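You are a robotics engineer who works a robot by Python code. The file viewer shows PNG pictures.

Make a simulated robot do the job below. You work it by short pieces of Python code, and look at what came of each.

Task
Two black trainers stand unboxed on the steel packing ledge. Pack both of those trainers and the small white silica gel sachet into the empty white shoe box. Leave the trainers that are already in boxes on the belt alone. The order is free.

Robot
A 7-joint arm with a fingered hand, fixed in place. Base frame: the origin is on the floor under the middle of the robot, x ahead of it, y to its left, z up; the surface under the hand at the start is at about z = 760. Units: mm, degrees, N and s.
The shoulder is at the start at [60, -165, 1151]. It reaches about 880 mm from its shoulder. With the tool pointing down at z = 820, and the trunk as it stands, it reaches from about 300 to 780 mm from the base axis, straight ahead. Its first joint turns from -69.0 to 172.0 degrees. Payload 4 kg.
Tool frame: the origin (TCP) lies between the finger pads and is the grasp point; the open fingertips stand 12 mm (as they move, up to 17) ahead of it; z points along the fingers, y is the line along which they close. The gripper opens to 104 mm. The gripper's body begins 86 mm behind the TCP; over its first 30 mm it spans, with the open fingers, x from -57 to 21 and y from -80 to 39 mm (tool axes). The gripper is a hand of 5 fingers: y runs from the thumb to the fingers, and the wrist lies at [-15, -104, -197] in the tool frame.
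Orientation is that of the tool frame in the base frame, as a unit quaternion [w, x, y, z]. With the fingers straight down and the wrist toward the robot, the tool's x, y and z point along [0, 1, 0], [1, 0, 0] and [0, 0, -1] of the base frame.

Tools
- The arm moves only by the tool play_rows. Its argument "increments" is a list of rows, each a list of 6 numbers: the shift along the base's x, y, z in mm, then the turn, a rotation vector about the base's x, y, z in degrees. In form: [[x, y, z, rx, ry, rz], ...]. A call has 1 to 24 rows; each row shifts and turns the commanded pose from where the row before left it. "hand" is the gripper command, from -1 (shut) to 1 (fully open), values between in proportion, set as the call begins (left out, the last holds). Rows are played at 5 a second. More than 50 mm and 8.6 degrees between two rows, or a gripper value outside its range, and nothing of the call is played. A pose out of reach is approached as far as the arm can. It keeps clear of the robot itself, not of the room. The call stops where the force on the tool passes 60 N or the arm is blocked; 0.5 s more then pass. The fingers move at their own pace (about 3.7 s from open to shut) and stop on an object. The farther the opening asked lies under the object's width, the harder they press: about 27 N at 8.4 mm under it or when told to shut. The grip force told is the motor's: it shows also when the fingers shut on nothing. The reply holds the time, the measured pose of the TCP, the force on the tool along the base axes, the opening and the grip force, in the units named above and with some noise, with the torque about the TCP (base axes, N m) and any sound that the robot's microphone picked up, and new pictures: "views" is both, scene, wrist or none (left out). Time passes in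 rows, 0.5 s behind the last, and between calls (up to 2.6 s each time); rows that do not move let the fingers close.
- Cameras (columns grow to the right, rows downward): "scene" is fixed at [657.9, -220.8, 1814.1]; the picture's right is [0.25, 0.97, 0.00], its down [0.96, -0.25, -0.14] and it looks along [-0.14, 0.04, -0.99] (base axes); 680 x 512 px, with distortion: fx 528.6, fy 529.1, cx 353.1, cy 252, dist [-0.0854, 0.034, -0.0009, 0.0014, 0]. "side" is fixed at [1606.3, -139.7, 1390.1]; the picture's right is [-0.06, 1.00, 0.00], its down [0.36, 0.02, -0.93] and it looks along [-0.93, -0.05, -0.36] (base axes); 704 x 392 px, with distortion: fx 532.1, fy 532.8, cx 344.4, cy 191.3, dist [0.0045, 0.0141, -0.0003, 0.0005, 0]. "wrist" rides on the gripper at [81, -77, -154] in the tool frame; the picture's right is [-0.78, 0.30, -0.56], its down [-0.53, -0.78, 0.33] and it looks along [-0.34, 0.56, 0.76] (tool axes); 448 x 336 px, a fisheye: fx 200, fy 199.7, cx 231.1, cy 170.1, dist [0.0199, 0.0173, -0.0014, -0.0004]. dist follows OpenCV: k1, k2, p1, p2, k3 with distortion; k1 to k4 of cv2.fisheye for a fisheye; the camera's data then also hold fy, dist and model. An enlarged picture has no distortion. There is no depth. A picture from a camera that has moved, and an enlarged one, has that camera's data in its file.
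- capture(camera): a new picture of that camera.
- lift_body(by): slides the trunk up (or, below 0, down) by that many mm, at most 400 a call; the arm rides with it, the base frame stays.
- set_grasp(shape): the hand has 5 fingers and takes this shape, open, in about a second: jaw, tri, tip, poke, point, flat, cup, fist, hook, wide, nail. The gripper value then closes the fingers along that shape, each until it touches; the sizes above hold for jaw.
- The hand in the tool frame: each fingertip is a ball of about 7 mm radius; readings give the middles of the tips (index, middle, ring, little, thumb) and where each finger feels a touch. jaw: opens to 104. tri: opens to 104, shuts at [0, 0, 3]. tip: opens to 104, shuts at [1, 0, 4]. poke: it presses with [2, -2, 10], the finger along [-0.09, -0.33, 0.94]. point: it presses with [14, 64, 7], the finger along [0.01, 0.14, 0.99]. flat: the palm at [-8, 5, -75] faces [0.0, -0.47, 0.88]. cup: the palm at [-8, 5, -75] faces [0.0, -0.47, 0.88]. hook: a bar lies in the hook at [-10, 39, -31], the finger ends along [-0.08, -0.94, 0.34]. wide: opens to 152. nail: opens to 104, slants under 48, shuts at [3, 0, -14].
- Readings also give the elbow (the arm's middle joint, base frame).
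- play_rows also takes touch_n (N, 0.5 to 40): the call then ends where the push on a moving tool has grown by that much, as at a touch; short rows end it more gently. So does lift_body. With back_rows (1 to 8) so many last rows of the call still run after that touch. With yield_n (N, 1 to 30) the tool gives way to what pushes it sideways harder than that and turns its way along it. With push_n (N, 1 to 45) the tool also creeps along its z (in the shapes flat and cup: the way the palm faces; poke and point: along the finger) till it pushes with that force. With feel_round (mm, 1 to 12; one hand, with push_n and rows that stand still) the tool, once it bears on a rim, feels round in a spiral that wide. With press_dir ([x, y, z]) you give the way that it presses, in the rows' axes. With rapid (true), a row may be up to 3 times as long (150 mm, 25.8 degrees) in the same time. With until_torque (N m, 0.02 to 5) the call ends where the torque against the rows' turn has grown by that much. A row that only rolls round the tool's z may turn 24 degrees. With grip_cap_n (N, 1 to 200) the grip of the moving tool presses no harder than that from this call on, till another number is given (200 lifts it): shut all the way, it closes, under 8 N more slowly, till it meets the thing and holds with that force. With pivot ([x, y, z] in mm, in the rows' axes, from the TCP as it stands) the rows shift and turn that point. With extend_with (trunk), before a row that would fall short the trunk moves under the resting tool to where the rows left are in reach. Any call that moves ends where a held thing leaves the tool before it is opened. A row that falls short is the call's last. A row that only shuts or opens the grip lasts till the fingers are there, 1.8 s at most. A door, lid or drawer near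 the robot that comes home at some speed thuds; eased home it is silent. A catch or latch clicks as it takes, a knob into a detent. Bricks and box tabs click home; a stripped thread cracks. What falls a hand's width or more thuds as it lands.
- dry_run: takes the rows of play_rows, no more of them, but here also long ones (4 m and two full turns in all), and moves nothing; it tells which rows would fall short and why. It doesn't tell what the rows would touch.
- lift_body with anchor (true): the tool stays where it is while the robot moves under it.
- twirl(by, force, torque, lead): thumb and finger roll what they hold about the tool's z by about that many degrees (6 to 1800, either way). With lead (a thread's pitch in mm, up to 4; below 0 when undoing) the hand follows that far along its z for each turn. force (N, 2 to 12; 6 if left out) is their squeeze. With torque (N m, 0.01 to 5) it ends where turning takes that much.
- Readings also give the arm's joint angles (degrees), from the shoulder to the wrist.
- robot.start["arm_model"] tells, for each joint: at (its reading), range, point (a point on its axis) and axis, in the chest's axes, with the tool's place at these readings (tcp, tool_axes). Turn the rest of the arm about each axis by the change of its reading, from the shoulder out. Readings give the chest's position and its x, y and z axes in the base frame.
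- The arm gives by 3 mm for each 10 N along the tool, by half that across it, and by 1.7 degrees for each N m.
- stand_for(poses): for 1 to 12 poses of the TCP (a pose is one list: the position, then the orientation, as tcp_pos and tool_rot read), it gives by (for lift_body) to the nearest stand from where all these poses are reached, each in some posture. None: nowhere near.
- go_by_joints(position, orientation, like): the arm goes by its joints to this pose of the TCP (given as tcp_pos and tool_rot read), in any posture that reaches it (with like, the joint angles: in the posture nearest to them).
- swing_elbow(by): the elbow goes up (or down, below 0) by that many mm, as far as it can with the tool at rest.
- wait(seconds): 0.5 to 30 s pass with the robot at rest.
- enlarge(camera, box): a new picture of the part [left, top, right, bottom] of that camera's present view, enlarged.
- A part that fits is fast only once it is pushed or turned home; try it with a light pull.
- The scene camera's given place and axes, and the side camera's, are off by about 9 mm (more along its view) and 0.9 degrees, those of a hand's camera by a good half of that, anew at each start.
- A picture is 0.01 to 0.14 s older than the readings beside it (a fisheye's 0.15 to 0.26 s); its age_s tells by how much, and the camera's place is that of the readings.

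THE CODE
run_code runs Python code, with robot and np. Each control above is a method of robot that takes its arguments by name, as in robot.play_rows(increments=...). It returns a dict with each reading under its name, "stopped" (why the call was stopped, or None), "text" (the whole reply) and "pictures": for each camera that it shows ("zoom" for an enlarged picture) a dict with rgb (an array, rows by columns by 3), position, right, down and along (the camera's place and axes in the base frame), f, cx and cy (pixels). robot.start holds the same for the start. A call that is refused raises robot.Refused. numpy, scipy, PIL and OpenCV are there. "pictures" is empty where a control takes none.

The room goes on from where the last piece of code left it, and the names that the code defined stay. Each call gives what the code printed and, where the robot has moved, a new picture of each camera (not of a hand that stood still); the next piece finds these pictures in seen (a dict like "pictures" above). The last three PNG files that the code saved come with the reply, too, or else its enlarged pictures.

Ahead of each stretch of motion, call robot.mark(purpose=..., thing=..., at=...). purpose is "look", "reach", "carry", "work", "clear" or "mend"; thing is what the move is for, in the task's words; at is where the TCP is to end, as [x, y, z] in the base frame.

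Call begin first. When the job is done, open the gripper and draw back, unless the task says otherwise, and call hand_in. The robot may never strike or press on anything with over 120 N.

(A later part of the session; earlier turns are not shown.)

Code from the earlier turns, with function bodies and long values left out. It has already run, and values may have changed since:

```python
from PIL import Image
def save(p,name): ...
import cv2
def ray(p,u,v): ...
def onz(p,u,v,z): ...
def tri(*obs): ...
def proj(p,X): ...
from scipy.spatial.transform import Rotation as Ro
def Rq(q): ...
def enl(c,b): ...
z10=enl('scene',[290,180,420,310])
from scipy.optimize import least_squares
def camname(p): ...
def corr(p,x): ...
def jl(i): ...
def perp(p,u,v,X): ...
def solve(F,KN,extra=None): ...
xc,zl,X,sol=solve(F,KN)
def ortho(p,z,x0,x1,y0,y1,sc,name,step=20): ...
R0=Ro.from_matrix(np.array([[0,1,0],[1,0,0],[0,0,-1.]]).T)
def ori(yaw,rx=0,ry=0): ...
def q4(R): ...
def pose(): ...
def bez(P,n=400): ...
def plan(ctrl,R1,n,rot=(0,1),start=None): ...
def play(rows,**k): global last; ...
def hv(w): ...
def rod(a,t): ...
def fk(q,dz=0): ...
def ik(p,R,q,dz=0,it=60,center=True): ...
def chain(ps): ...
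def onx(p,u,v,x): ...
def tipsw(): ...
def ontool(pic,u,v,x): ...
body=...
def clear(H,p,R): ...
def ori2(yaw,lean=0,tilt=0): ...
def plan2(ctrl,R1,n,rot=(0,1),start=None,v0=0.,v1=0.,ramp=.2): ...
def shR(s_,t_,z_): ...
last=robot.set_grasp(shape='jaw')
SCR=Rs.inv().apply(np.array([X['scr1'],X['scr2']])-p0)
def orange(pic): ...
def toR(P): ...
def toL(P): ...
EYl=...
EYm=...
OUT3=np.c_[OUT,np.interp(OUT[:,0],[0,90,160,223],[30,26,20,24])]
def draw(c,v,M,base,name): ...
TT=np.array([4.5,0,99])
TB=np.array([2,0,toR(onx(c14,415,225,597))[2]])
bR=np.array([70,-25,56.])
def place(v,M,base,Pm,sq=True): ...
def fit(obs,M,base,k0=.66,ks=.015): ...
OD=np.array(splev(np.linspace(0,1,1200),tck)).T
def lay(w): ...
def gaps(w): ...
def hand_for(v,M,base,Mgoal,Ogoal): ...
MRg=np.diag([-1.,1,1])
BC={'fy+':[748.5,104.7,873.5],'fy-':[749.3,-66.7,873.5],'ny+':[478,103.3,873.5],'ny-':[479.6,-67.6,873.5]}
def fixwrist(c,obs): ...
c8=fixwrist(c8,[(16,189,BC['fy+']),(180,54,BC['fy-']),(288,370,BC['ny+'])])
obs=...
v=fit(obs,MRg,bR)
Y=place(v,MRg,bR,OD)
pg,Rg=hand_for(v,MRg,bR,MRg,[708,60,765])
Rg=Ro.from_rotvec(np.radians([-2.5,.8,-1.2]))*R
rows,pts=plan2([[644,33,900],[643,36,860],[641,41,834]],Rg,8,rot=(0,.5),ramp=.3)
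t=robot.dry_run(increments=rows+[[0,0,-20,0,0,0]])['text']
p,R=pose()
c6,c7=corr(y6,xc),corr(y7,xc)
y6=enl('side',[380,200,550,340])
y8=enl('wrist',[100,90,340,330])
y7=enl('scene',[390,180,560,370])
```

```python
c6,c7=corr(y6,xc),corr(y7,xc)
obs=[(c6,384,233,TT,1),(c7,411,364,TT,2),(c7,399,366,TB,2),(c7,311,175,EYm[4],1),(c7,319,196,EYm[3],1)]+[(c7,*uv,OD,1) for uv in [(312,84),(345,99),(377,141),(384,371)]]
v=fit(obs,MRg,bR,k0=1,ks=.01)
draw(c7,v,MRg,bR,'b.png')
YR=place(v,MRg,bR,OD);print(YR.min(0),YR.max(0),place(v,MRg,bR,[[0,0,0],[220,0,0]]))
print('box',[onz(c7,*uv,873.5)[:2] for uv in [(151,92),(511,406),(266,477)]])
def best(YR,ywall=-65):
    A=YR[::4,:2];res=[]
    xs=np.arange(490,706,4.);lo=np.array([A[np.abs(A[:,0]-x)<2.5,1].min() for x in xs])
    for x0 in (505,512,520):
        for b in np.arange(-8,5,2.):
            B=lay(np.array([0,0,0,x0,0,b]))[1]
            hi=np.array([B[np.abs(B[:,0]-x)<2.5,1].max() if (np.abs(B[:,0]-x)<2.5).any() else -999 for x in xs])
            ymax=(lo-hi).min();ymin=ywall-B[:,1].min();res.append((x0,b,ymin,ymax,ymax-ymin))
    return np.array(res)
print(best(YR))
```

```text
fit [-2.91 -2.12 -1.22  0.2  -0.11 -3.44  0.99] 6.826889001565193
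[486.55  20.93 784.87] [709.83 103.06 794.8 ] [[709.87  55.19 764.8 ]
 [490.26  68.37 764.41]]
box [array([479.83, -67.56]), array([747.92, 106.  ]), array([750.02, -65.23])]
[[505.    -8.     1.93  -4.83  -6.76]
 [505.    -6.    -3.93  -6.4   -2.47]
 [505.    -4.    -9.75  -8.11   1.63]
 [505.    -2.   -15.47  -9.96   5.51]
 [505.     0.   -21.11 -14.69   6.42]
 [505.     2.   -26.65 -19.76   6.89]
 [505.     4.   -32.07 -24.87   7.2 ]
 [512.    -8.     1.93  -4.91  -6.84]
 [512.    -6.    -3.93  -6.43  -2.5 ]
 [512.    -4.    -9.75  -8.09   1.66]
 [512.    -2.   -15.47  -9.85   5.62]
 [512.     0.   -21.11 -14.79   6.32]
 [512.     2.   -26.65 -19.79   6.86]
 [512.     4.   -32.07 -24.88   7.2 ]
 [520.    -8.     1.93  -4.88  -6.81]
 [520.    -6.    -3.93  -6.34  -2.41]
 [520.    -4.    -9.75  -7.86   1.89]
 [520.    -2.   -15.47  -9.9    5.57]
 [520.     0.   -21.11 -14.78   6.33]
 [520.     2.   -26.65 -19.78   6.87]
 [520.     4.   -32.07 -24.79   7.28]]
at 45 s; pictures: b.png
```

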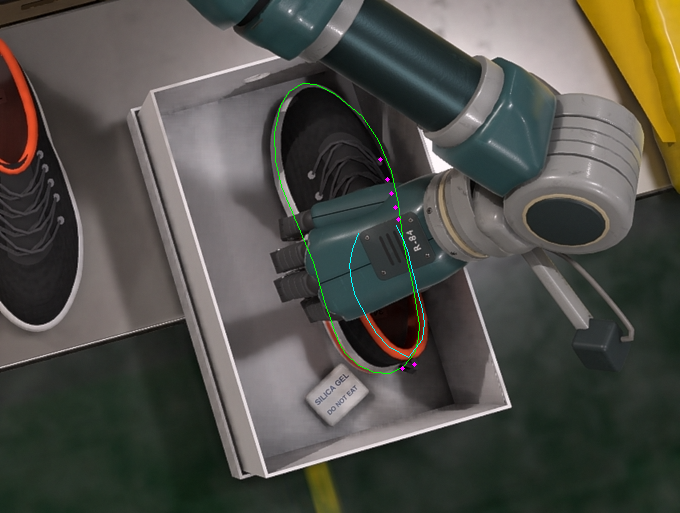

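```python
robot.mark(purpose='clear',thing='right black trainer',at=[636,30,905])
p,R=pose()
rows,pts=plan2([[641,34,850],[641,34,880],[636,30,905]],R,6,ramp=.4)
play(rows)
p,R=pose();qs=np.array(last['joint angles'])
hL=np.array([468,-141,884.]);RL=ori(97)
qe,e,m,el=ik(hL,RL,[70,58,-80,103,-72,62,120]);print(qe,e,m,el)
n=24;t=(np.arange(n)+.5)/n;vv=np.minimum(1,np.minimum(.3+t/.08,.3+(1-t)/.08));u=np.r_[0,np.cumsum(vv)];u/=u[-1]
Rj=[Ro.from_matrix(fk(qs+(qe-qs)*a)[1]) for a in u]
print([round(np.degrees((Rj[i+1]*Rj[i].inv()).magnitude()),1) for i in range(n)],np.degrees((Rj[0]*R.inv()).magnitude()))
print(np.array([fk(qs+(qe-qs)*a)[0] for a in u]))
```

```text
len 84.0 max step 22.8 0.0
time_s: 46.6
tcp_pos: [636.4, 29.6, 905.3]
tool_rot: [-0.02, 0.997, 0.076, -0.024]
force: [0.3, 0.1, -0.4]
ft_torque: [0.02, -0.02, -0.01]
grip_width: 20.1
grasp_force: 0.1
shape: jaw
fingertips: [[5.7, 16.0, 4.0], [-10.3, 16.7, 4.3], [-26.7, 17.7, 0.2], [-42.9, 19.0, -11.6], [0.3, -17.6, 3.6]]
joint angles: [88.8, -5.9, -97.6, 45.2, -110.4, 108.5, -51.4]
elbow: [398.0, -112.1, 1143.5]
joints allow a turn about the tool's z of: [20.0, -120.0]
trunk travel left (down, up): [-647.0, 263.0]
chest position: [3.5, -0.8, 1151.0]
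chest axes: [[1.0, 0.0, -0.0034], [0.0, 1.0, 0.0006], [0.0034, -0.0006, 1.0]]
[ 80.72  58.97 -89.85 101.71 -63.41  63.6  116.35] 8.038873388460929e-14 42.29381213570329 [ 250.08 -445.25 1120.42]
[np.float64(4.1), np.float64(7.4), np.float64(7.5), np.float64(7.6), np.float64(7.7), np.float64(7.8), np.float64(7.9), np.float64(8.0), np.float64(8.1), np.float64(8.2), np.float64(8.3), np.float64(8.4), np.float64(8.4), np.float64(8.5), np.float64(8.6), np.float64(8.6), np.float64(8.7), np.float64(8.7), np.float64(8.8), np.float64(8.8), np.float64(8.9), np.float64(8.9), np.float64(8.9), np.float64(5.0)] 0.21025218204842933
[[ 633.51   30.67  907.32]
 [ 635.88   26.14  902.99]
 [ 639.33   17.82  895.86]
 [ 641.77    9.17  889.45]
 [ 643.2     0.19  883.73]
 [ 643.57   -9.11  878.63]
 [ 642.86  -18.69  874.13]
 [ 641.06  -28.52  870.18]
 [ 638.12  -38.51  866.73]
 [ 634.05  -48.6   863.75]
 [ 628.82  -58.67  861.23]
 [ 622.44  -68.62  859.15]
 [ 614.92  -78.34  857.51]
 [ 606.28  -87.71  856.34]
 [ 596.58  -96.6   855.66]
 [ 585.86 -104.9   855.5 ]
 [ 574.22 -112.5   855.93]
 [ 561.73 -119.31  857.  ]
 [ 548.52 -125.26  858.76]
 [ 534.71 -130.28  861.29]
 [ 520.42 -134.34  864.64]
 [ 505.81 -137.42  868.87]
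 [ 491.04 -139.54  874.03]
 [ 476.24 -140.73  880.14]
 [ 468.   -141.    884.  ]]
at 47 s; pictures: scene, wrist, side
```

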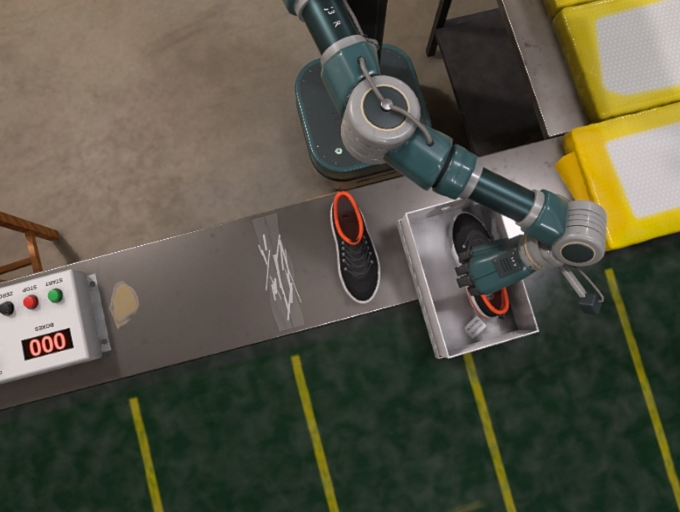

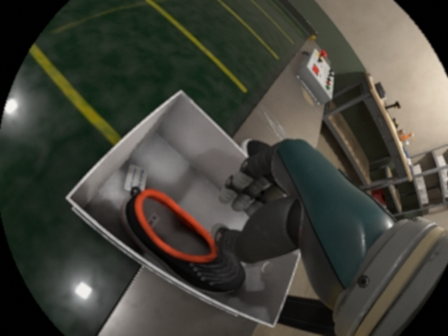

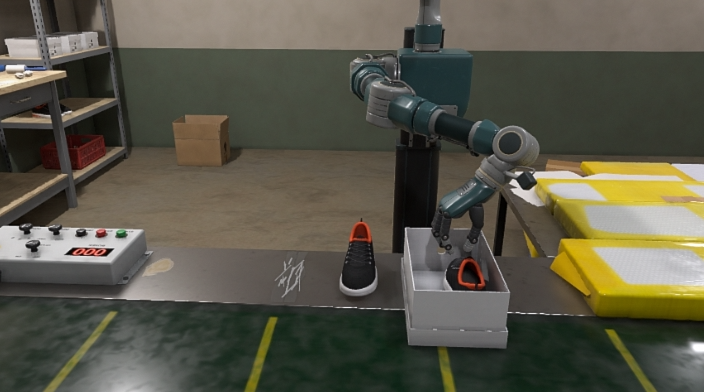

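```python
uu=np.linspace(0,1,201);Rf=[Ro.from_matrix(fk(qs+(qe-qs)*a)[1]) for a in uu];Rf[0]=R
cum=np.r_[0,np.cumsum([np.degrees((Rf[i+1]*Rf[i].inv()).magnitude()) for i in range(200)])]
vv=np.r_[.6,np.ones(22),.6];w=np.r_[0,np.cumsum(vv)]/vv.sum()
u=np.interp(w*cum[-1],cum,uu);Rj=[Ro.from_matrix(fk(qs+(qe-qs)*a)[1]) for a in u];Rj[0]=R;Rj[-1]=RL
_,pts=plan2([[600,-20,925],[490,-130,935],hL],RL,24,ramp=.1,v0=.3,v1=.3)
rows=[list(pts[i+1]-pts[i])+list(np.degrees((Rj[i+1]*Rj[i].inv()).as_rotvec())) for i in range(24)];rows=np.round(rows,3).tolist()
print(np.linalg.norm(np.array(rows)[:,3:],axis=1).max())
HJ=np.array([[6,17,4,7],[-11,17,4,7],[-27,18,0,7],[-43,19,-12,7],[0,-18,3,7],[0,-30,-17,9],[0,-37,-45,14],[6,30,-34,10],[-11,41,-33,10],[-28,39,-37,10],[-46,30,-48,10]]+body)
q=qs.copy()
for a,b in zip(pts,Rj):
    Q=a+b.apply(HJ[:,:3]);q,e,m,el=ik(a,b,q,it=12,center=False);print(a.round(),(Q[:,2]-HJ[:,3]).min().round(),q.round(),round(m))
print(robot.dry_run(increments=rows)['text'])
seq=[(pts[i],Rj[i]) for i in (4,8,12,16,20,24)]+[([468,-141,815],RL),([468,-141,950],RL),([570,0,950],ori(100)),([570,0,818],ori(100))]
print(robot.dry_run(increments=chain(seq))['text'])
yL=enl('scene',[290,180,420,310]);print('L moved?',np.abs(orange(yL)-orange(z10))[30:270,230:400].mean())
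```

```text
len 253.0 max step 11.1 7.8
8.2759470152968
[636.  30. 905.] 893.0 [  89.   -6.  -98.   44. -111.  108.  -52.] 7
[633.  25. 907.] 895.0 [  89.   -3.  -96.   48. -110.  108.  -46.] 7
[627.  18. 910.] 896.0 [  88.    1.  -93.   55. -108.  109.  -36.] 6
[620.   9. 912.] 897.0 [  88.    5.  -91.   61. -107.  109.  -26.] 6
[613.   1. 914.] 898.0 [  87.    9.  -88.   66. -106.  109.  -17.] 6
[606.  -7. 916.] 898.0 [  86.   12.  -86.   70. -104.  108.   -8.] 7
[599. -15. 917.] 899.0 [  84.   16.  -84.   74. -103.  108.    1.] 7
[591. -24. 919.] 900.0 [  83.   19.  -81.   78. -101.  107.    9.] 8
[584. -32. 920.] 900.0 [  82.   21.  -79.   81. -100.  107.   18.] 8
[576. -40. 920.] 901.0 [ 80.  24. -77.  84. -99. 106.  26.] 9
[569. -48. 921.] 902.0 [ 79.  26. -75.  87. -97. 105.  34.] 10
[561. -56. 921.] 902.0 [ 78.  28. -73.  89. -96. 103.  41.] 12
[553. -64. 921.] 902.0 [ 76.  31. -71.  91. -94. 102.  49.] 13
[546. -71. 921.] 901.0 [ 75.  33. -70.  93. -93. 101.  56.] 14
[538. -79. 921.] 901.0 [ 73.  35. -68.  95. -91.  99.  64.] 16
[530. -87. 920.] 901.0 [ 72.  37. -66.  96. -90.  97.  71.] 18
[522. -95. 918.] 900.0 [ 70.  39. -65.  98. -88.  95.  78.] 20
[ 514. -102.  917.] 899.0 [ 69.  42. -64.  99. -87.  93.  84.] 22
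[ 506. -110.  915.] 897.0 [ 67.  44. -62. 100. -85.  91.  91.] 24
[ 498. -117.  912.] 895.0 [ 66.  46. -61. 101. -83.  89.  97.] 26
[ 491. -124.  908.] 893.0 [ 64.  48. -60. 101. -82.  87. 103.] 28
[ 483. -130.  903.] 889.0 [ 62.  50. -59. 102. -80.  84. 108.] 31
[ 476. -136.  896.] 884.0 [ 60.  53. -58. 102. -79.  82. 114.] 33
[ 470. -140.  889.] 877.0 [ 58.  54. -58. 102. -77.  79. 119.] 36
[ 468. -141.  884.] 873.0 [ 57.  55. -58. 102. -76.  77. 122.] 38
every row is in reach
fingertips at the last pose, as now bent (base frame): [[460.0, -125.0, 880.0], [477.0, -122.0, 880.0], [493.0, -120.0, 884.0], [508.0, -117.0, 896.0], [470.0, -158.0, 881.0]]
every row is in reach
fingertips at the last pose, as now bent (base frame): [[561.0, 15.0, 814.0], [578.0, 19.0, 814.0], [594.0, 22.0, 818.0], [609.0, 27.0, 830.0], [573.0, -17.0, 815.0]]
L moved? 0.2690391
at 47 s; pictures: scene, wrist, side, 118_zoom.png
```

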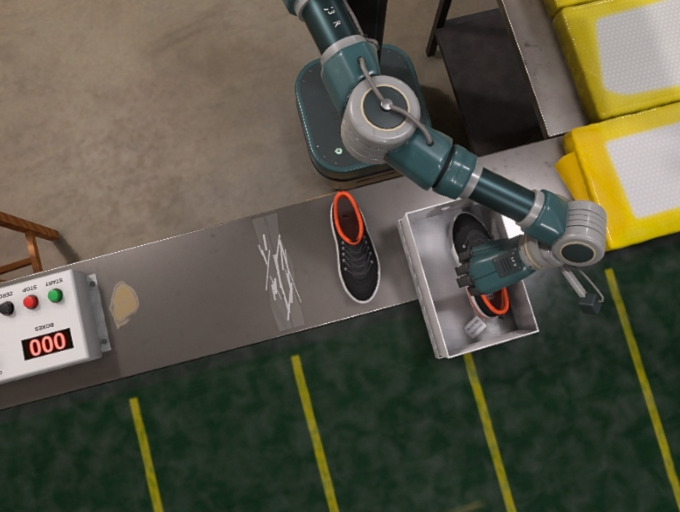

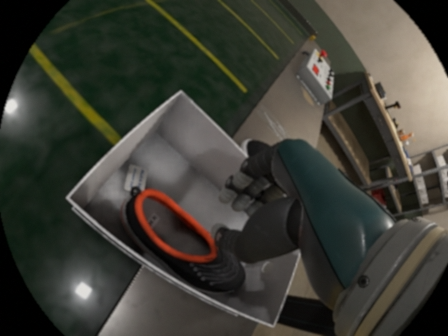

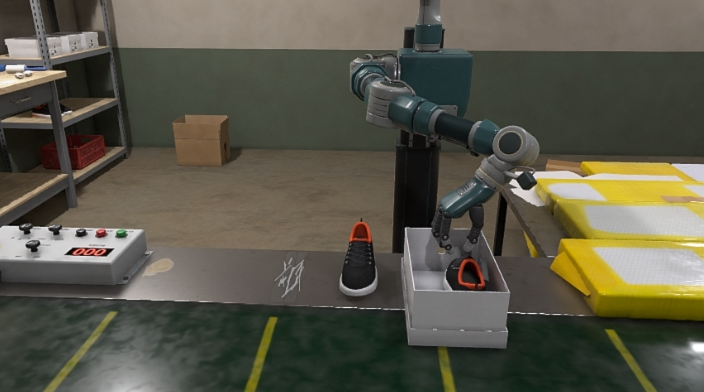

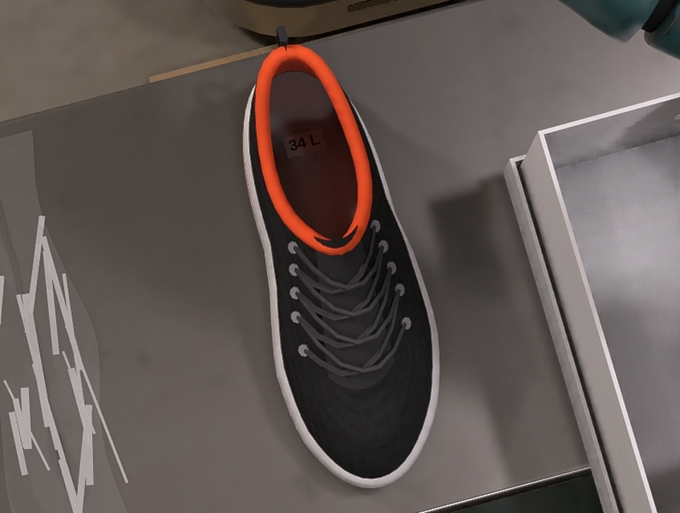

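```python
robot.mark(purpose='reach',thing='left black trainer',at=[467,-143,816])
play(rows)
tw=tipsw();print(tw)
y6=enl('side',[290,170,440,300]);y7=enl('scene',[280,140,440,310]);y8=enl('wrist',[130,110,330,310]);yB=enl('scene',[390,180,560,370])
print(proj(corr(y6,xc),tw),proj(corr(y7,xc),tw),proj(corr(y8,xc),tw))
save(y6,'a.png');save(y7,'b.png');save(yB,'c.png')
```

```text
time_s: 52.3
tcp_pos: [468.2, -141.8, 885.0]
tool_rot: [-0.003, -0.062, 0.998, 0.0]
force: [0.5, -0.5, -0.9]
ft_torque: [-0.04, 0.01, -0.03]
grip_width: 20.1
grasp_force: 0.2
shape: jaw
fingertips: [[5.7, 16.0, 4.0], [-10.3, 16.7, 4.3], [-26.7, 17.7, 0.2], [-42.9, 19.0, -11.6], [0.3, -17.6, 3.6]]
joint angles: [73.1, 58.2, -80.2, 102.2, -67.8, 67.2, 119.0]
elbow: [247.8, -443.8, 1100.6]
joints allow a turn about the tool's z of: [40.0, -310.0]
trunk travel left (down, up): [-647.0, 263.0]
chest position: [2.6, -3.7, 1154.5]
chest axes: [[1.0, 0.0, -0.0024], [0.0, 1.0, 0.003], [0.0024, -0.003, 1.0]]
[[ 460.54 -126.63  881.04]
 [ 476.33 -123.96  880.64]
 [ 492.5  -120.93  884.65]
 [ 508.49 -117.63  896.35]
 [ 470.06 -159.3   881.4 ]]
[[395.22 152.27]
 [398.82 161.21]
 [403.11 165.28]
 [408.15 159.89]
 [352.7  155.96]] [[375.93 215.21]
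 [387.08 238.92]
 [399.4  261.76]
 [413.05 282.13]
 [327.92 243.67]] [[219.13 167.9 ]
 [240.66 180.73]
 [266.31 191.33]
 [300.37 198.83]
 [207.39 227.99]]
at 52 s; pictures: scene, wrist, side, a.png, b.png, c.png
```

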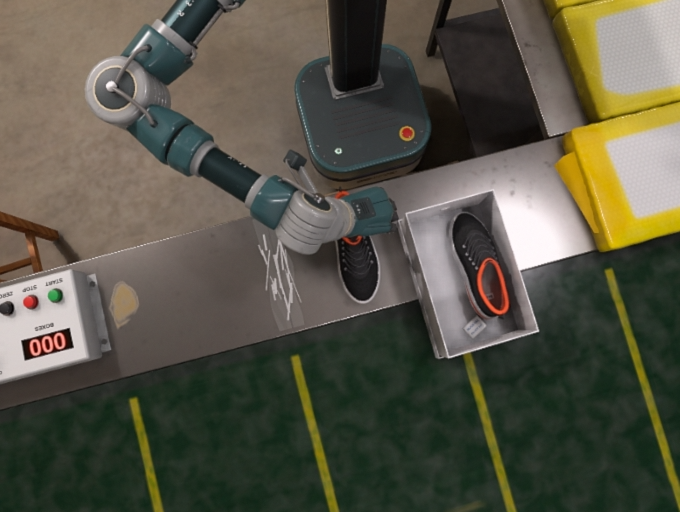

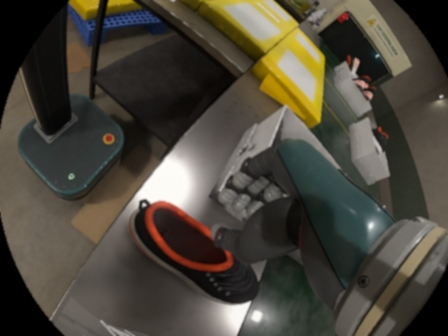

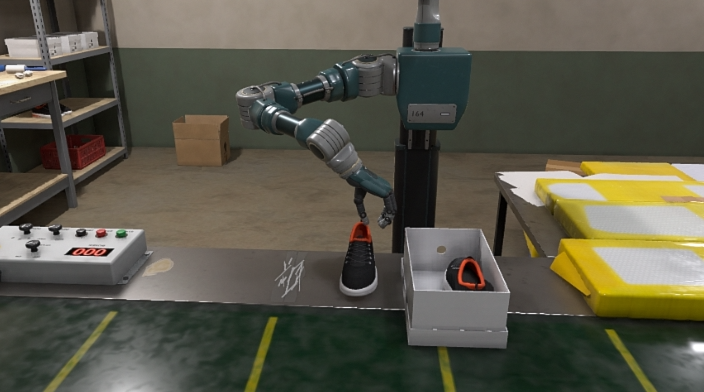

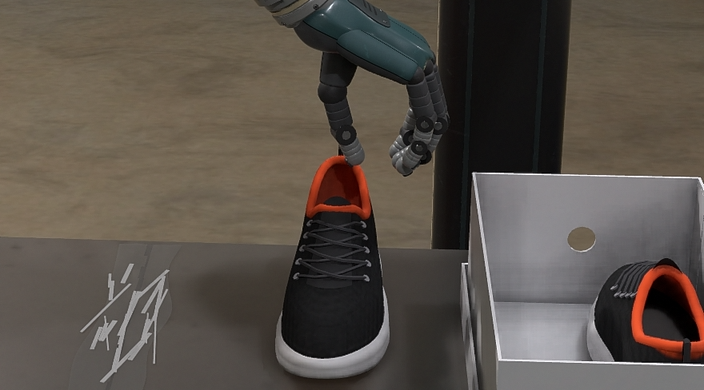

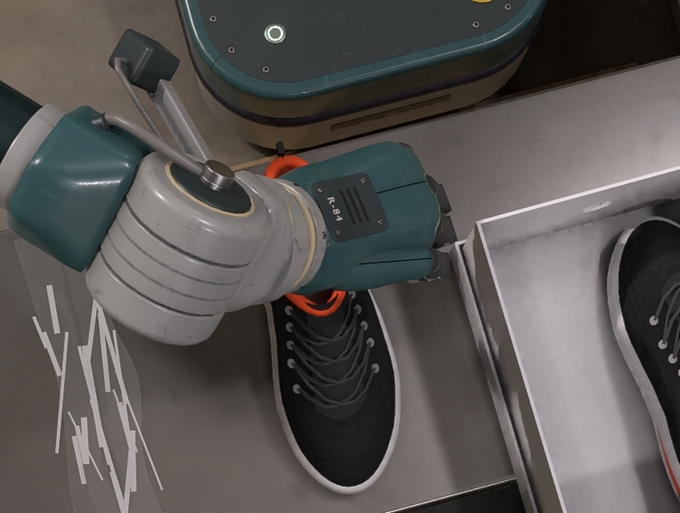

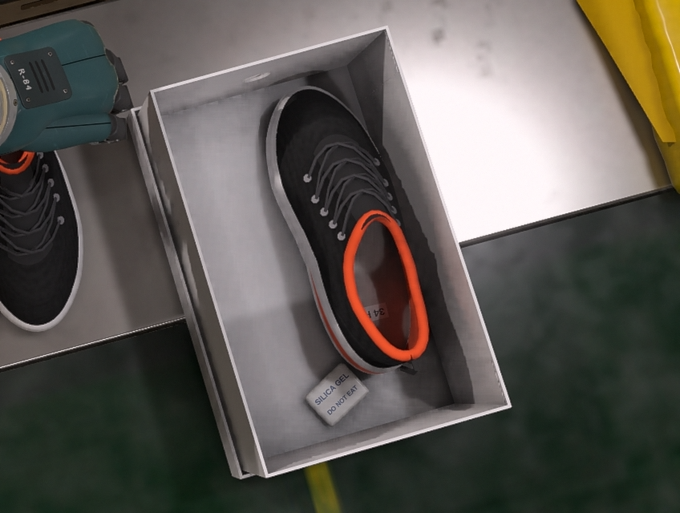

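```python
c6,c7,cB=corr(y6,xc),corr(y7,xc),corr(yB,xc)
p,R=pose();sw=p+R.apply(SCR);print(onz(c7,380,221,sw[0,2])-sw[0],onz(c7,363,181,sw[1,2])-sw[1])
print('thumb',onx(c6,354,155,tw[4,0]-2),tw[4])
# right trainer in the box
def plR(w,Pm): return w[:3]+Ro.from_rotvec(np.radians(w[3:6])).apply(np.atleast_2d(Pm)@MRg.T)
ob=[(cB,*uv,e) for uv,e in zip([(341,236),(332,224),(323,212),(314,199),(307,178)],EYm)]+[(cB,377,161,EYl[4]),(c6,685,340,TT)]
so=least_squares(lambda w:np.r_[np.concatenate([perp(c,a,b,plR(w,e)[0]) for c,a,b,e in ob]),(w[2]-764)/1,w[3:5]/1],[710,55,765,0,0,-3]);wR=so.x;print(wR,so.cost)
YR=plR(wR,OD)
im=yB['rgb'].copy();cv2.polylines(im,[proj(cB,YR).round().astype(np.int32)],True,(0,255,0),1)
A=YR[::4,:2];xs=np.arange(494,706,4.);lo=np.array([A[np.abs(A[:,0]-x)<2.5,1].min() for x in xs])
for x0 in (490,497,505):
    for b in (-2,0,2,4):
        B=lay(np.array([0,0,0,x0,0,b]))[1];hi=np.array([B[np.abs(B[:,0]-x)<2.5,1].max() if (np.abs(B[:,0]-x)<2.5).any() else -999 for x in xs])
        print(x0,b,round(-64.5-B[:,1].min(),1),round((lo-hi).min(),1))
B=lay(np.array([0,0,0,494,-21,1]))[1];cv2.polylines(im,[proj(cB,np.c_[B,np.full(len(B),775)]).round().astype(np.int32)],True,(0,255,255),1)
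Image.fromarray(im).save('a.png')
print('sachet',[onz(cB,*uv,770)[:2] for uv in [(304,398),(341,363),(369,392),(331,427)]])
```

```text
[-4.53  5.32  0.  ] [-3.33  5.26  0.  ]
thumb [ 468.06 -158.4   881.31] [ 470.06 -159.3   881.4 ]
[711.64  54.82 765.39   0.34   0.01  -2.41] 3.378765289025715
490 -2 -15.0 -13.4
490 0 -20.6 -15.8
490 2 -26.1 -21.0
490 4 -31.6 -26.1
497 -2 -15.0 -13.4
497 0 -20.6 -16.1
497 2 -26.1 -21.2
497 4 -31.6 -26.3
505 -2 -15.0 -13.4
505 0 -20.6 -16.3
505 2 -26.1 -21.4
505 4 -31.6 -26.5
sachet [array([712.33,  -4.86]), array([694.82,  29.15]), array([720.62,  42.95]), array([737.79,   8.28])]
at 52 s; pictures: a.png
```

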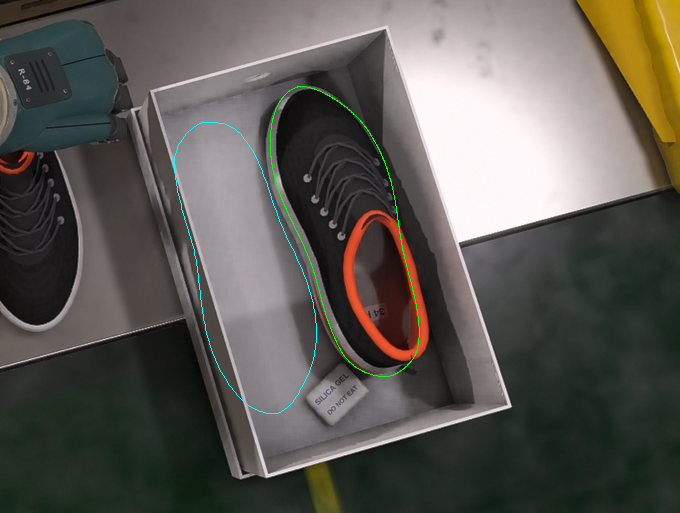

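```python
robot.mark(purpose='reach',thing='left black trainer',at=[466.5,-147.5,816])
p,R=pose();d=np.array([466.5,-147.5,816.])-p
play([[d[0]*.6,d[1]*.6,-14,0,0,0],[d[0]*.4,d[1]*.4,-15,0,0,0],[0,0,-9,0,0,0]])
assert np.linalg.norm(last['force'])<3
p,R=pose();d=np.array([466.5,-147.5,816.])-p
play([list(d/5)+[0,0,0]]*5,touch_n=4)
y6=enl('side',[300,195,430,300]);y8=enl('wrist',[120,120,320,320])
save(y6,'a.png');save(y8,'c.png')
```

```text
time_s: 53.3
tcp_pos: [465.6, -146.8, 845.8]
tool_rot: [-0.003, -0.062, 0.998, 0.0]
force: [0.6, 0.1, 0.4]
ft_torque: [0.0, 0.0, -0.03]
grip_width: 20.1
grasp_force: 0.0
shape: jaw
fingertips: [[5.7, 16.0, 4.0], [-10.3, 16.7, 4.3], [-26.7, 17.7, 0.2], [-42.9, 19.0, -11.6], [0.3, -17.6, 3.6]]
joint angles: [69.2, 58.0, -81.4, 100.3, -69.2, 64.2, 115.3]
elbow: [246.9, -441.2, 1089.7]
joints allow a turn about the tool's z of: [40.0, -310.0]
trunk travel left (down, up): [-647.0, 263.0]
chest position: [2.7, -3.7, 1154.5]
chest axes: [[1.0, 0.0, -0.0024], [0.0, 1.0, 0.003], [0.0024, -0.003, 1.0]]
time_s: 54.9
tcp_pos: [467.8, -147.5, 816.3]
tool_rot: [-0.003, -0.063, 0.998, 0.0]
force: [-0.1, 0.6, -0.4]
ft_torque: [0.0, -0.01, 0.03]
grip_width: 19.6
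grasp_force: 0.0
shape: jaw
fingertips: [[5.7, 16.0, 4.0], [-10.3, 16.7, 4.3], [-26.7, 17.7, 0.2], [-42.9, 19.0, -11.6], [0.3, -17.6, 3.6]]
touch: [-, -, -, -, [1.9, -38.4, -27.4]]
joint angles: [66.4, 57.1, -82.2, 98.2, -70.2, 61.9, 112.6]
elbow: [243.4, -439.9, 1076.4]
joints allow a turn about the tool's z of: [40.0, -310.0]
trunk travel left (down, up): [-647.0, 263.0]
chest position: [2.6, -3.6, 1154.5]
chest axes: [[1.0, 0.0001, -0.0023], [0.0, 1.0, 0.003], [0.0023, -0.003, 1.0]]
at 55 s; pictures: scene, wrist, side, a.png, c.png
```

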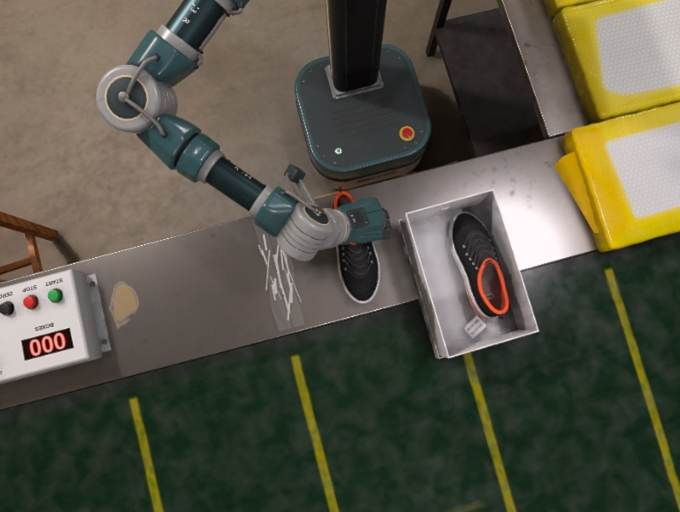

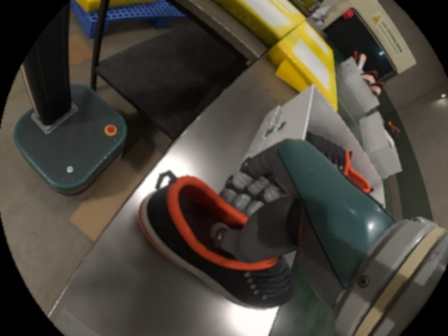

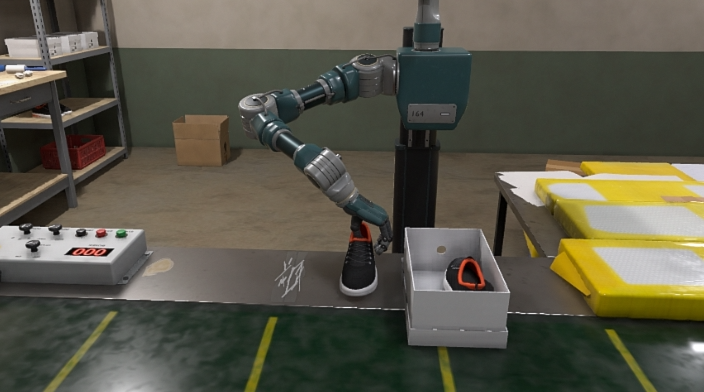

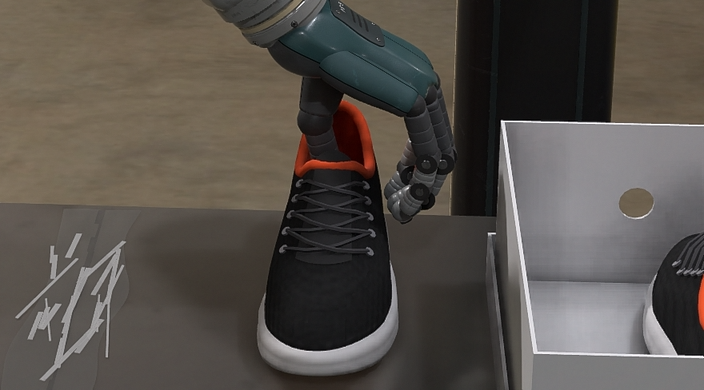

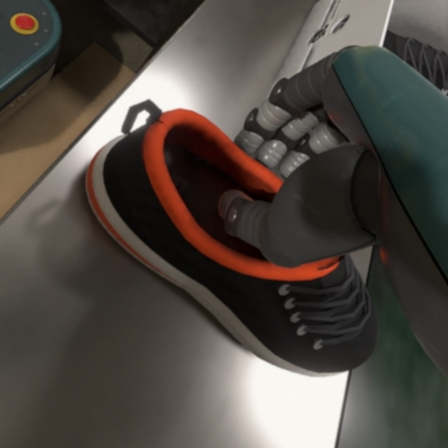

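```python
play([[0]*6]*5,hand=-1)
assert last['grasp_force']>15 and 'touch' in last
robot.mark(purpose='carry',thing='left black trainer',at=[570,-3,822])
play([[0,0,z,0,0,0] for z in (5,10,14,11)])
y6=enl('side',[300,185,430,290]);y8=enl('wrist',[120,120,320,320]);y7=enl('scene',[290,170,420,310])
save(y6,'a.png');save(y7,'b.png');save(y8,'c.png')
```

```text
time_s: 57.0
tcp_pos: [467.8, -147.9, 816.3]
tool_rot: [-0.003, -0.061, 0.998, 0.0]
force: [0.4, -0.2, 0.4]
mean force: [0.04, 0.09, 0.22]
ft_torque: [0.06, 0.01, 0.0]
grip_width: 3.6
grasp_force: 26.3
shape: jaw
fingertips: [[8.5, 7.4, 3.1], [-10.2, 6.6, 2.5], [-28.1, 4.6, 0.2], [-42.5, 6.8, -11.5], [2.3, -7.0, 2.1]]
touch: [[10.9, 3.1, 2.9], [-9.9, 1.9, 3.3], [-26.9, 0.9, 0.8], -, [2.1, -2.3, 0.5]]
joint angles: [66.3, 57.2, -82.2, 98.2, -70.2, 61.8, 112.6]
elbow: [245.2, -435.6, 1074.9]
joints allow a turn about the tool's z of: [40.0, -310.0]
trunk travel left (down, up): [-647.0, 263.0]
chest position: [2.6, -3.9, 1154.5]
chest axes: [[1.0, -0.0001, -0.0024], [0.0001, 1.0, 0.0032], [0.0024, -0.0032, 1.0]]
time_s: 58.3
tcp_pos: [467.2, -146.7, 856.1]
tool_rot: [-0.004, -0.063, 0.998, 0.001]
force: [-0.1, -0.3, -1.8]
ft_torque: [0.03, 0.06, -0.03]
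grip_width: 3.6
grasp_force: 27.0
shape: jaw
fingertips: [[4.2, 8.0, 3.0], [-10.5, 5.8, 3.2], [-27.1, 2.7, -1.1], [-42.5, 6.8, -11.5], [1.9, -6.3, 2.5]]
touch: [[4.6, 3.9, 4.4], [-10.8, 1.7, 4.3], [-24.4, -2.4, 0.8], -, [-0.1, -1.6, 0.3]]
joint angles: [69.8, 58.3, -80.4, 100.6, -68.8, 65.5, 115.9]
elbow: [244.4, -442.8, 1089.5]
joints allow a turn about the tool's z of: [40.0, -310.0]
trunk travel left (down, up): [-647.0, 263.0]
chest position: [2.8, -3.8, 1154.5]
chest axes: [[1.0, 0.0, -0.0025], [0.0, 1.0, 0.0032], [0.0025, -0.0032, 1.0]]
at 58 s; pictures: scene, wrist, side, a.png, b.png, c.png
```

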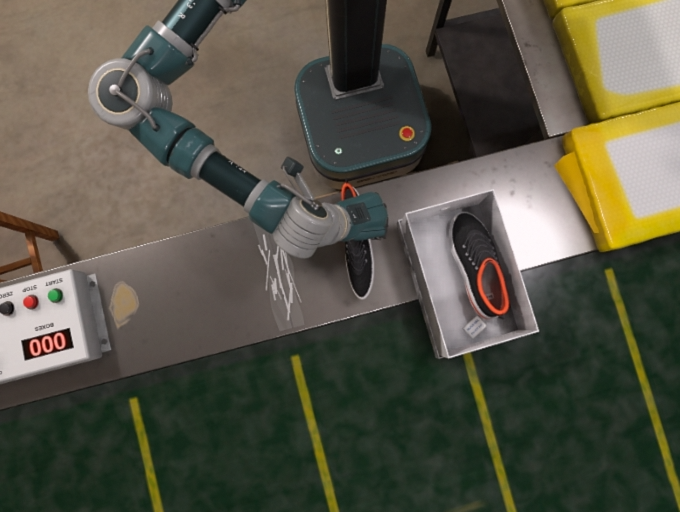

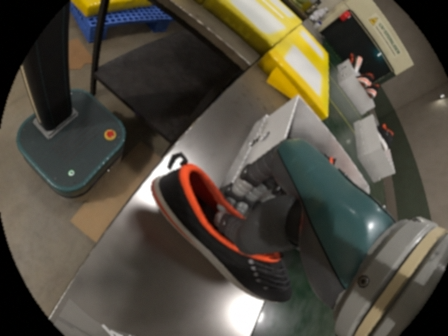

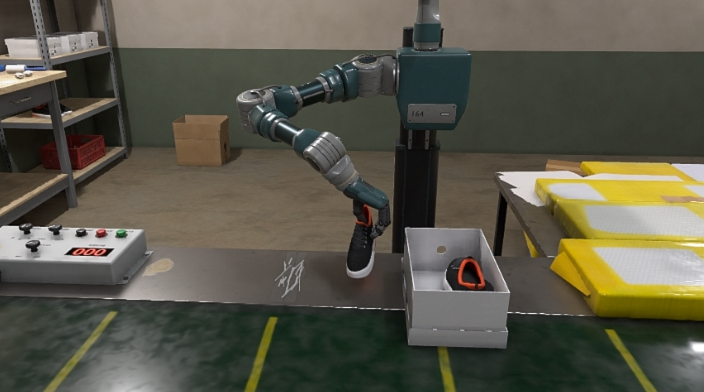

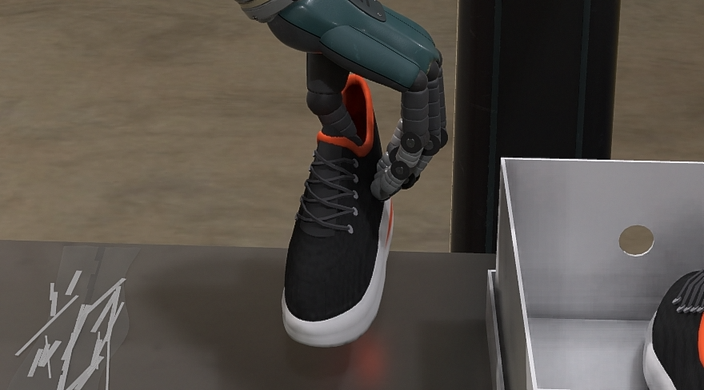

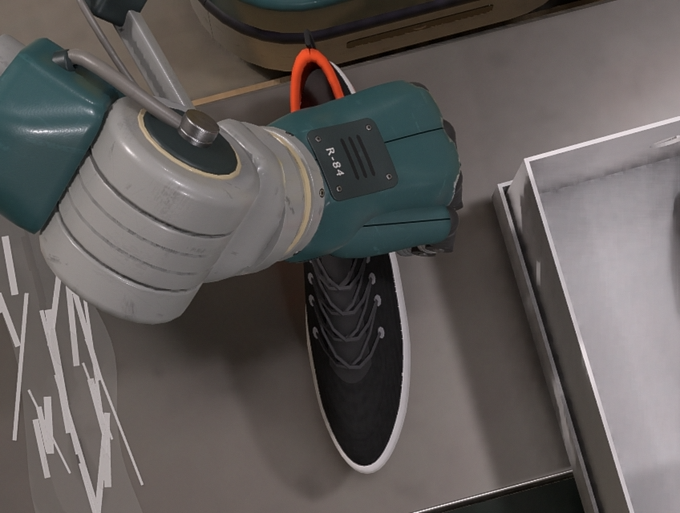

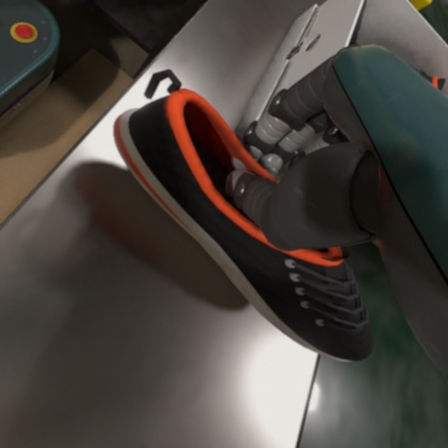

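```python
c6,c7,c8=corr(y6,xc),corr(y7,xc),corr(y8,xc)
ML=np.eye(3);bL=np.array([72,25,56.])
c8s=dict(c8);c8s['position']=c8['position']+[-4,2,0]
obs=[(c6,*uv,e,.8) for uv,e in zip([(355,163),(355,179),(355,194),(354,211),(350,229)],EYl)]+[(c6,298,217,EYm[4],1.5),(c7,381,333,EYl[4],.8),(c7,378,301,EYl[3],.8),(c7,372,278,EYl[2],.8),(c7,315,333,EYm[4],.8),(c7,312,300,EYm[3],.8),(c7,311,278,EYm[2],.8),(c7,308,33,TT,1.2),(c8s,168,72,TT,3),(c8s,148,96,TB,3)]+[(c8s,*uv,e,3) for uv,e in zip([(289,264),(294,277),(299,291),(305,304),(320,322)],EYm)]+[(c7,*uv,OD,1) for uv in [(366,473),(409,350),(316,390)]]
v=fit(obs,ML,bL)
draw(c6,v,ML,bL,'a.png');draw(c7,v,ML,bL,'b.png');draw(c8s,v,ML,bL,'c.png')
MLg=Ro.from_euler('z',.7,degrees=True).as_matrix()
pg,Rg=hand_for(v,ML,bL,MLg,[496,-20,765]);print(pg,np.degrees((Rg*R0.inv()).as_euler('zxy')))
```

```text
fit [-3.38  1.19  0.53  8.07  0.57 -9.5   0.63] 51.89550390727987
[571.35  -3.95 820.63] [107.47  -7.97  -0.87]
at 58 s; pictures: a.png, b.png, c.png
```

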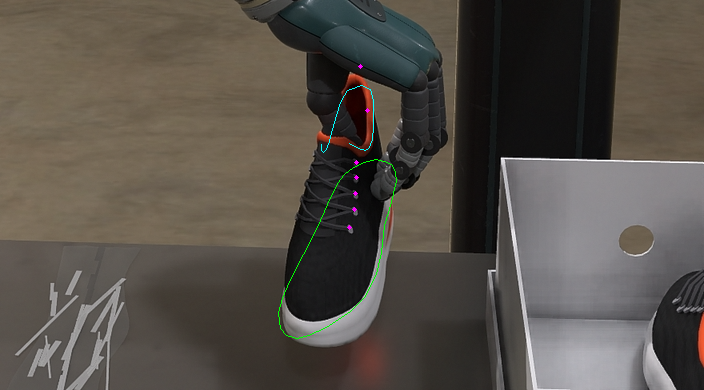

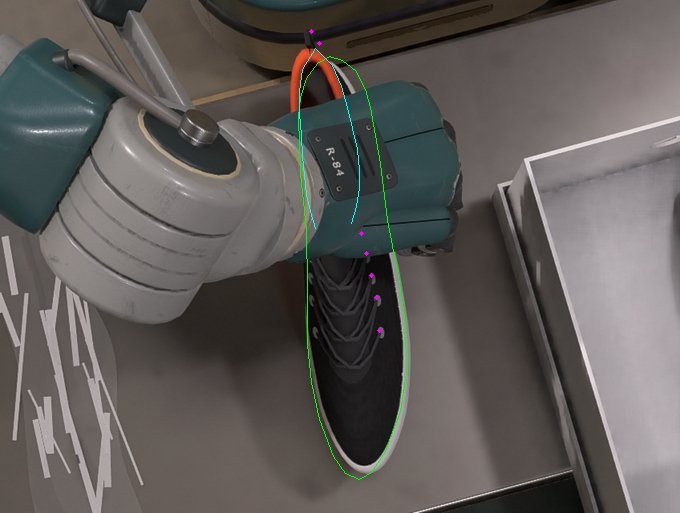

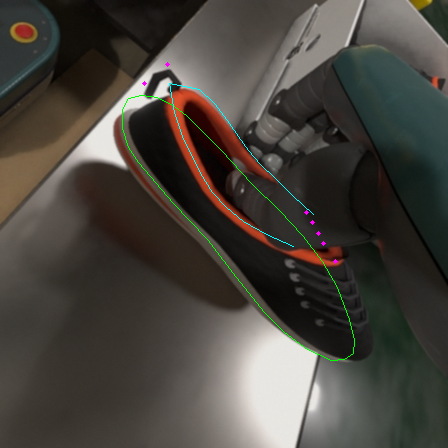

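```python
def place(v,M,base,Pm,sq=True):
    p,R=pose();Q=(np.atleast_2d(Pm)-base).astype(float)
    if sq:
        n=np.array([v[7],1,v[8]]);n/=np.linalg.norm(n);Q=Q+(v[6]-1)*(Q@n)[:,None]*n
    return p+v[:3]+Ro.from_rotvec(np.radians(v[3:6])).apply(Q@M.T)
def fit(obs,M,base,k0=.62,ks=.05,n0=(0,0),ns=.3):
    def res(v):
        r=[]
        for c,u,w,Pm,sg in obs:
            Y=place(v,M,base,Pm);o,d=ray(c,u,w);E=(Y-o)-np.outer((Y-o)@d,d)
            r+=list(E[0]/sg) if len(Y)==1 else [np.linalg.norm(E,axis=1).min()/sg]
        return np.r_[r,v[:3]/6,v[3:6]/30,(v[6]-k0)/ks,(v[7:]-n0)/ns]
    so=least_squares(res,np.r_[np.zeros(6),k0,n0]);print('fit',so.x,so.cost);return so.x
v=fit(obs,ML,bL)
draw(c6,v,ML,bL,'a.png');draw(c7,v,ML,bL,'b.png');draw(c8s,v,ML,bL,'c.png')
print(place(v,ML,bL,[[0,0,0],[220,0,0],[110,-35,0],[110,35,0],[110,0,0],[110,0,40],[110,0,90]]))
```

```text
fit [ -1.79   0.17   0.57   3.04   2.   -10.93   0.59  -0.11   0.27] 6.570368285631848
[[ 389.44 -142.43  806.32]
 [ 606.13 -175.07  800.5 ]
 [ 492.31 -180.19  805.92]
 [ 503.26 -137.31  800.9 ]
 [ 497.78 -158.75  803.41]
 [ 498.6  -164.98  842.02]
 [ 499.62 -172.77  890.27]]
at 58 s; pictures: a.png, b.png, c.png
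```

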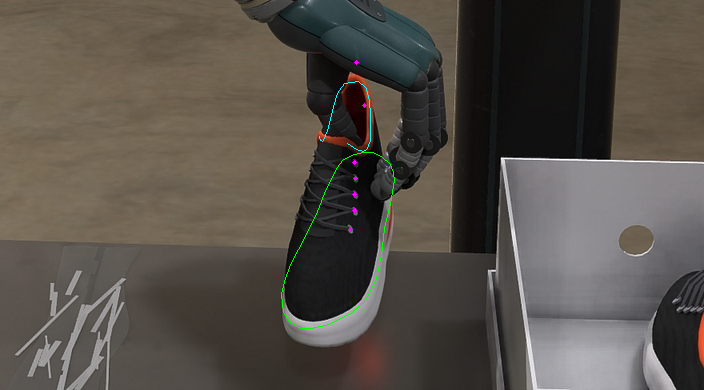

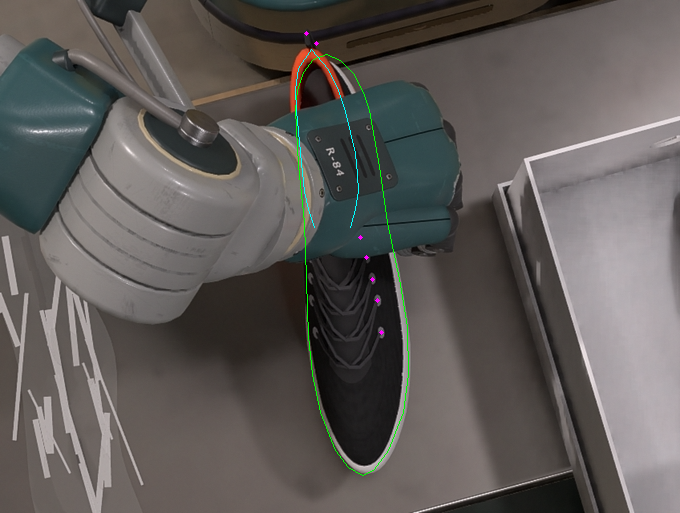

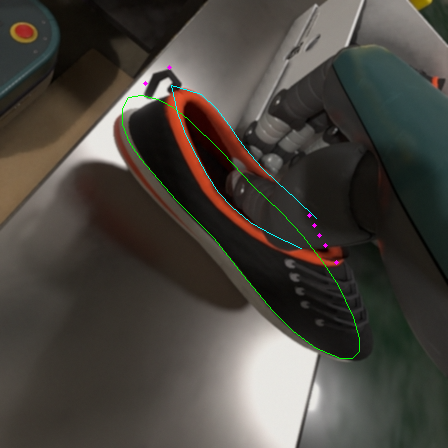

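```python
CM=np.array([110,-2,35.])
def hand_for(v,M,base,Mgoal,Cgoal):
    p,R=pose();Mn=Ro.from_rotvec(np.radians(v[3:6])).as_matrix()@M
    D=Ro.from_matrix(Mgoal@Mn.T);Cn=place(v,M,base,CM)[0]
    return np.array(Cgoal)+D.apply(p-Cn),D*R
pg,Rg=hand_for(v,ML,bL,np.eye(3),[606,-20.5,800]);ph=pg+[0,0,128];print(pg,np.degrees((Rg*R0.inv()).as_euler('zxy')))
p,R=pose();vL=v.copy()
SH=R.inv().apply(place(v,ML,bL,np.r_[OUT3,OUT3*[1,1,0]])-p)
rows,pts=plan2([[468,-147,985],[520,-90,975],ph+[-15,-20,30],ph],Rg,12,rot=(.2,.9),ramp=.25)
Rr=R
for a,r in zip(pts[1:],rows):
    Rr=Ro.from_rotvec(np.radians(r[3:]))*Rr;Q=a+Rr.apply(SH);print(a.round(),'ymax',Q[:,1].max().round(),'zmin',Q[:,2].min().round())
t=robot.dry_run(increments=rows+[[0,0,-135,0,0,0]])['text'];print(t);assert t.startswith('every')
print(clear(HJ,pg,Rg))
robot.mark(purpose='carry',thing='left black trainer',at=pg.round(1).tolist())
play(rows)
y6=enl('side',[360,165,530,305]);y8=enl('wrist',[100,90,340,330]);y7=enl('scene',[390,180,560,370])
save(y6,'a.png');save(y7,'b.png');save(y8,'c.png')
```

```text
[571.32  -7.11 816.76] [108.19  -2.83  -1.8 ]
len 255.0 max step 28.2 1.8
[ 467. -147.  861.] ymax -128.0 zmin 804.0
[ 468. -146.  875.] ymax -128.0 zmin 818.0
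[ 470. -144.  898.] ymax -126.0 zmin 841.0
[ 476. -137.  925.] ymax -120.0 zmin 868.0
[ 487. -124.  947.] ymax -109.0 zmin 891.0
[ 502. -105.  962.] ymax -92.0 zmin 907.0
[518. -84. 969.] ymax -70.0 zmin 913.0
[535. -61. 969.] ymax -46.0 zmin 914.0
[551. -38. 965.] ymax -21.0 zmin 910.0
[563. -19. 956.] ymax -2.0 zmin 901.0
[569. -10. 948.] ymax 8.0 zmin 893.0
[571.  -7. 945.] ymax 10.0 zmin 890.0
every row is in reach
fingertips at the last pose, as now bent (base frame): [[565.0, -1.0, 806.0], [580.0, 2.0, 807.0], [596.0, 4.0, 811.0], [610.0, 12.0, 822.0], [572.0, -13.0, 808.0]]
[ 61.93 129.12  11.51  51.85  41.72]
time_s: 61.2
tcp_pos: [572.0, -6.5, 943.8]
tool_rot: [0.014, -0.156, 0.987, -0.022]
force: [-0.3, 0.0, -1.4]
ft_torque: [0.03, 0.07, 0.06]
grip_width: 2.5
grasp_force: 27.3
shape: jaw
fingertips: [[4.9, 7.9, 2.8], [-10.5, 5.8, 3.2], [-27.1, 2.7, -1.1], [-42.5, 6.8, -11.5], [0.1, -5.6, 2.6]]
touch: [[5.7, 4.0, 3.8], [-10.2, 1.5, 4.2], [-25.7, -2.0, 1.9], -, [0.5, -2.9, -1.0]]
joint angles: [84.2, 27.4, -80.5, 73.6, -67.1, 78.5, 115.3]
elbow: [371.8, -304.7, 1124.9]
joints allow a turn about the tool's z of: [40.0, -300.0]
trunk travel left (down, up): [-647.0, 263.0]
chest position: [3.9, -3.2, 1151.9]
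chest axes: [[1.0, -0.0001, -0.0035], [0.0001, 1.0, 0.002], [0.0035, -0.002, 1.0]]
at 61 s; pictures: scene, wrist, side, a.png, b.png, c.png
```

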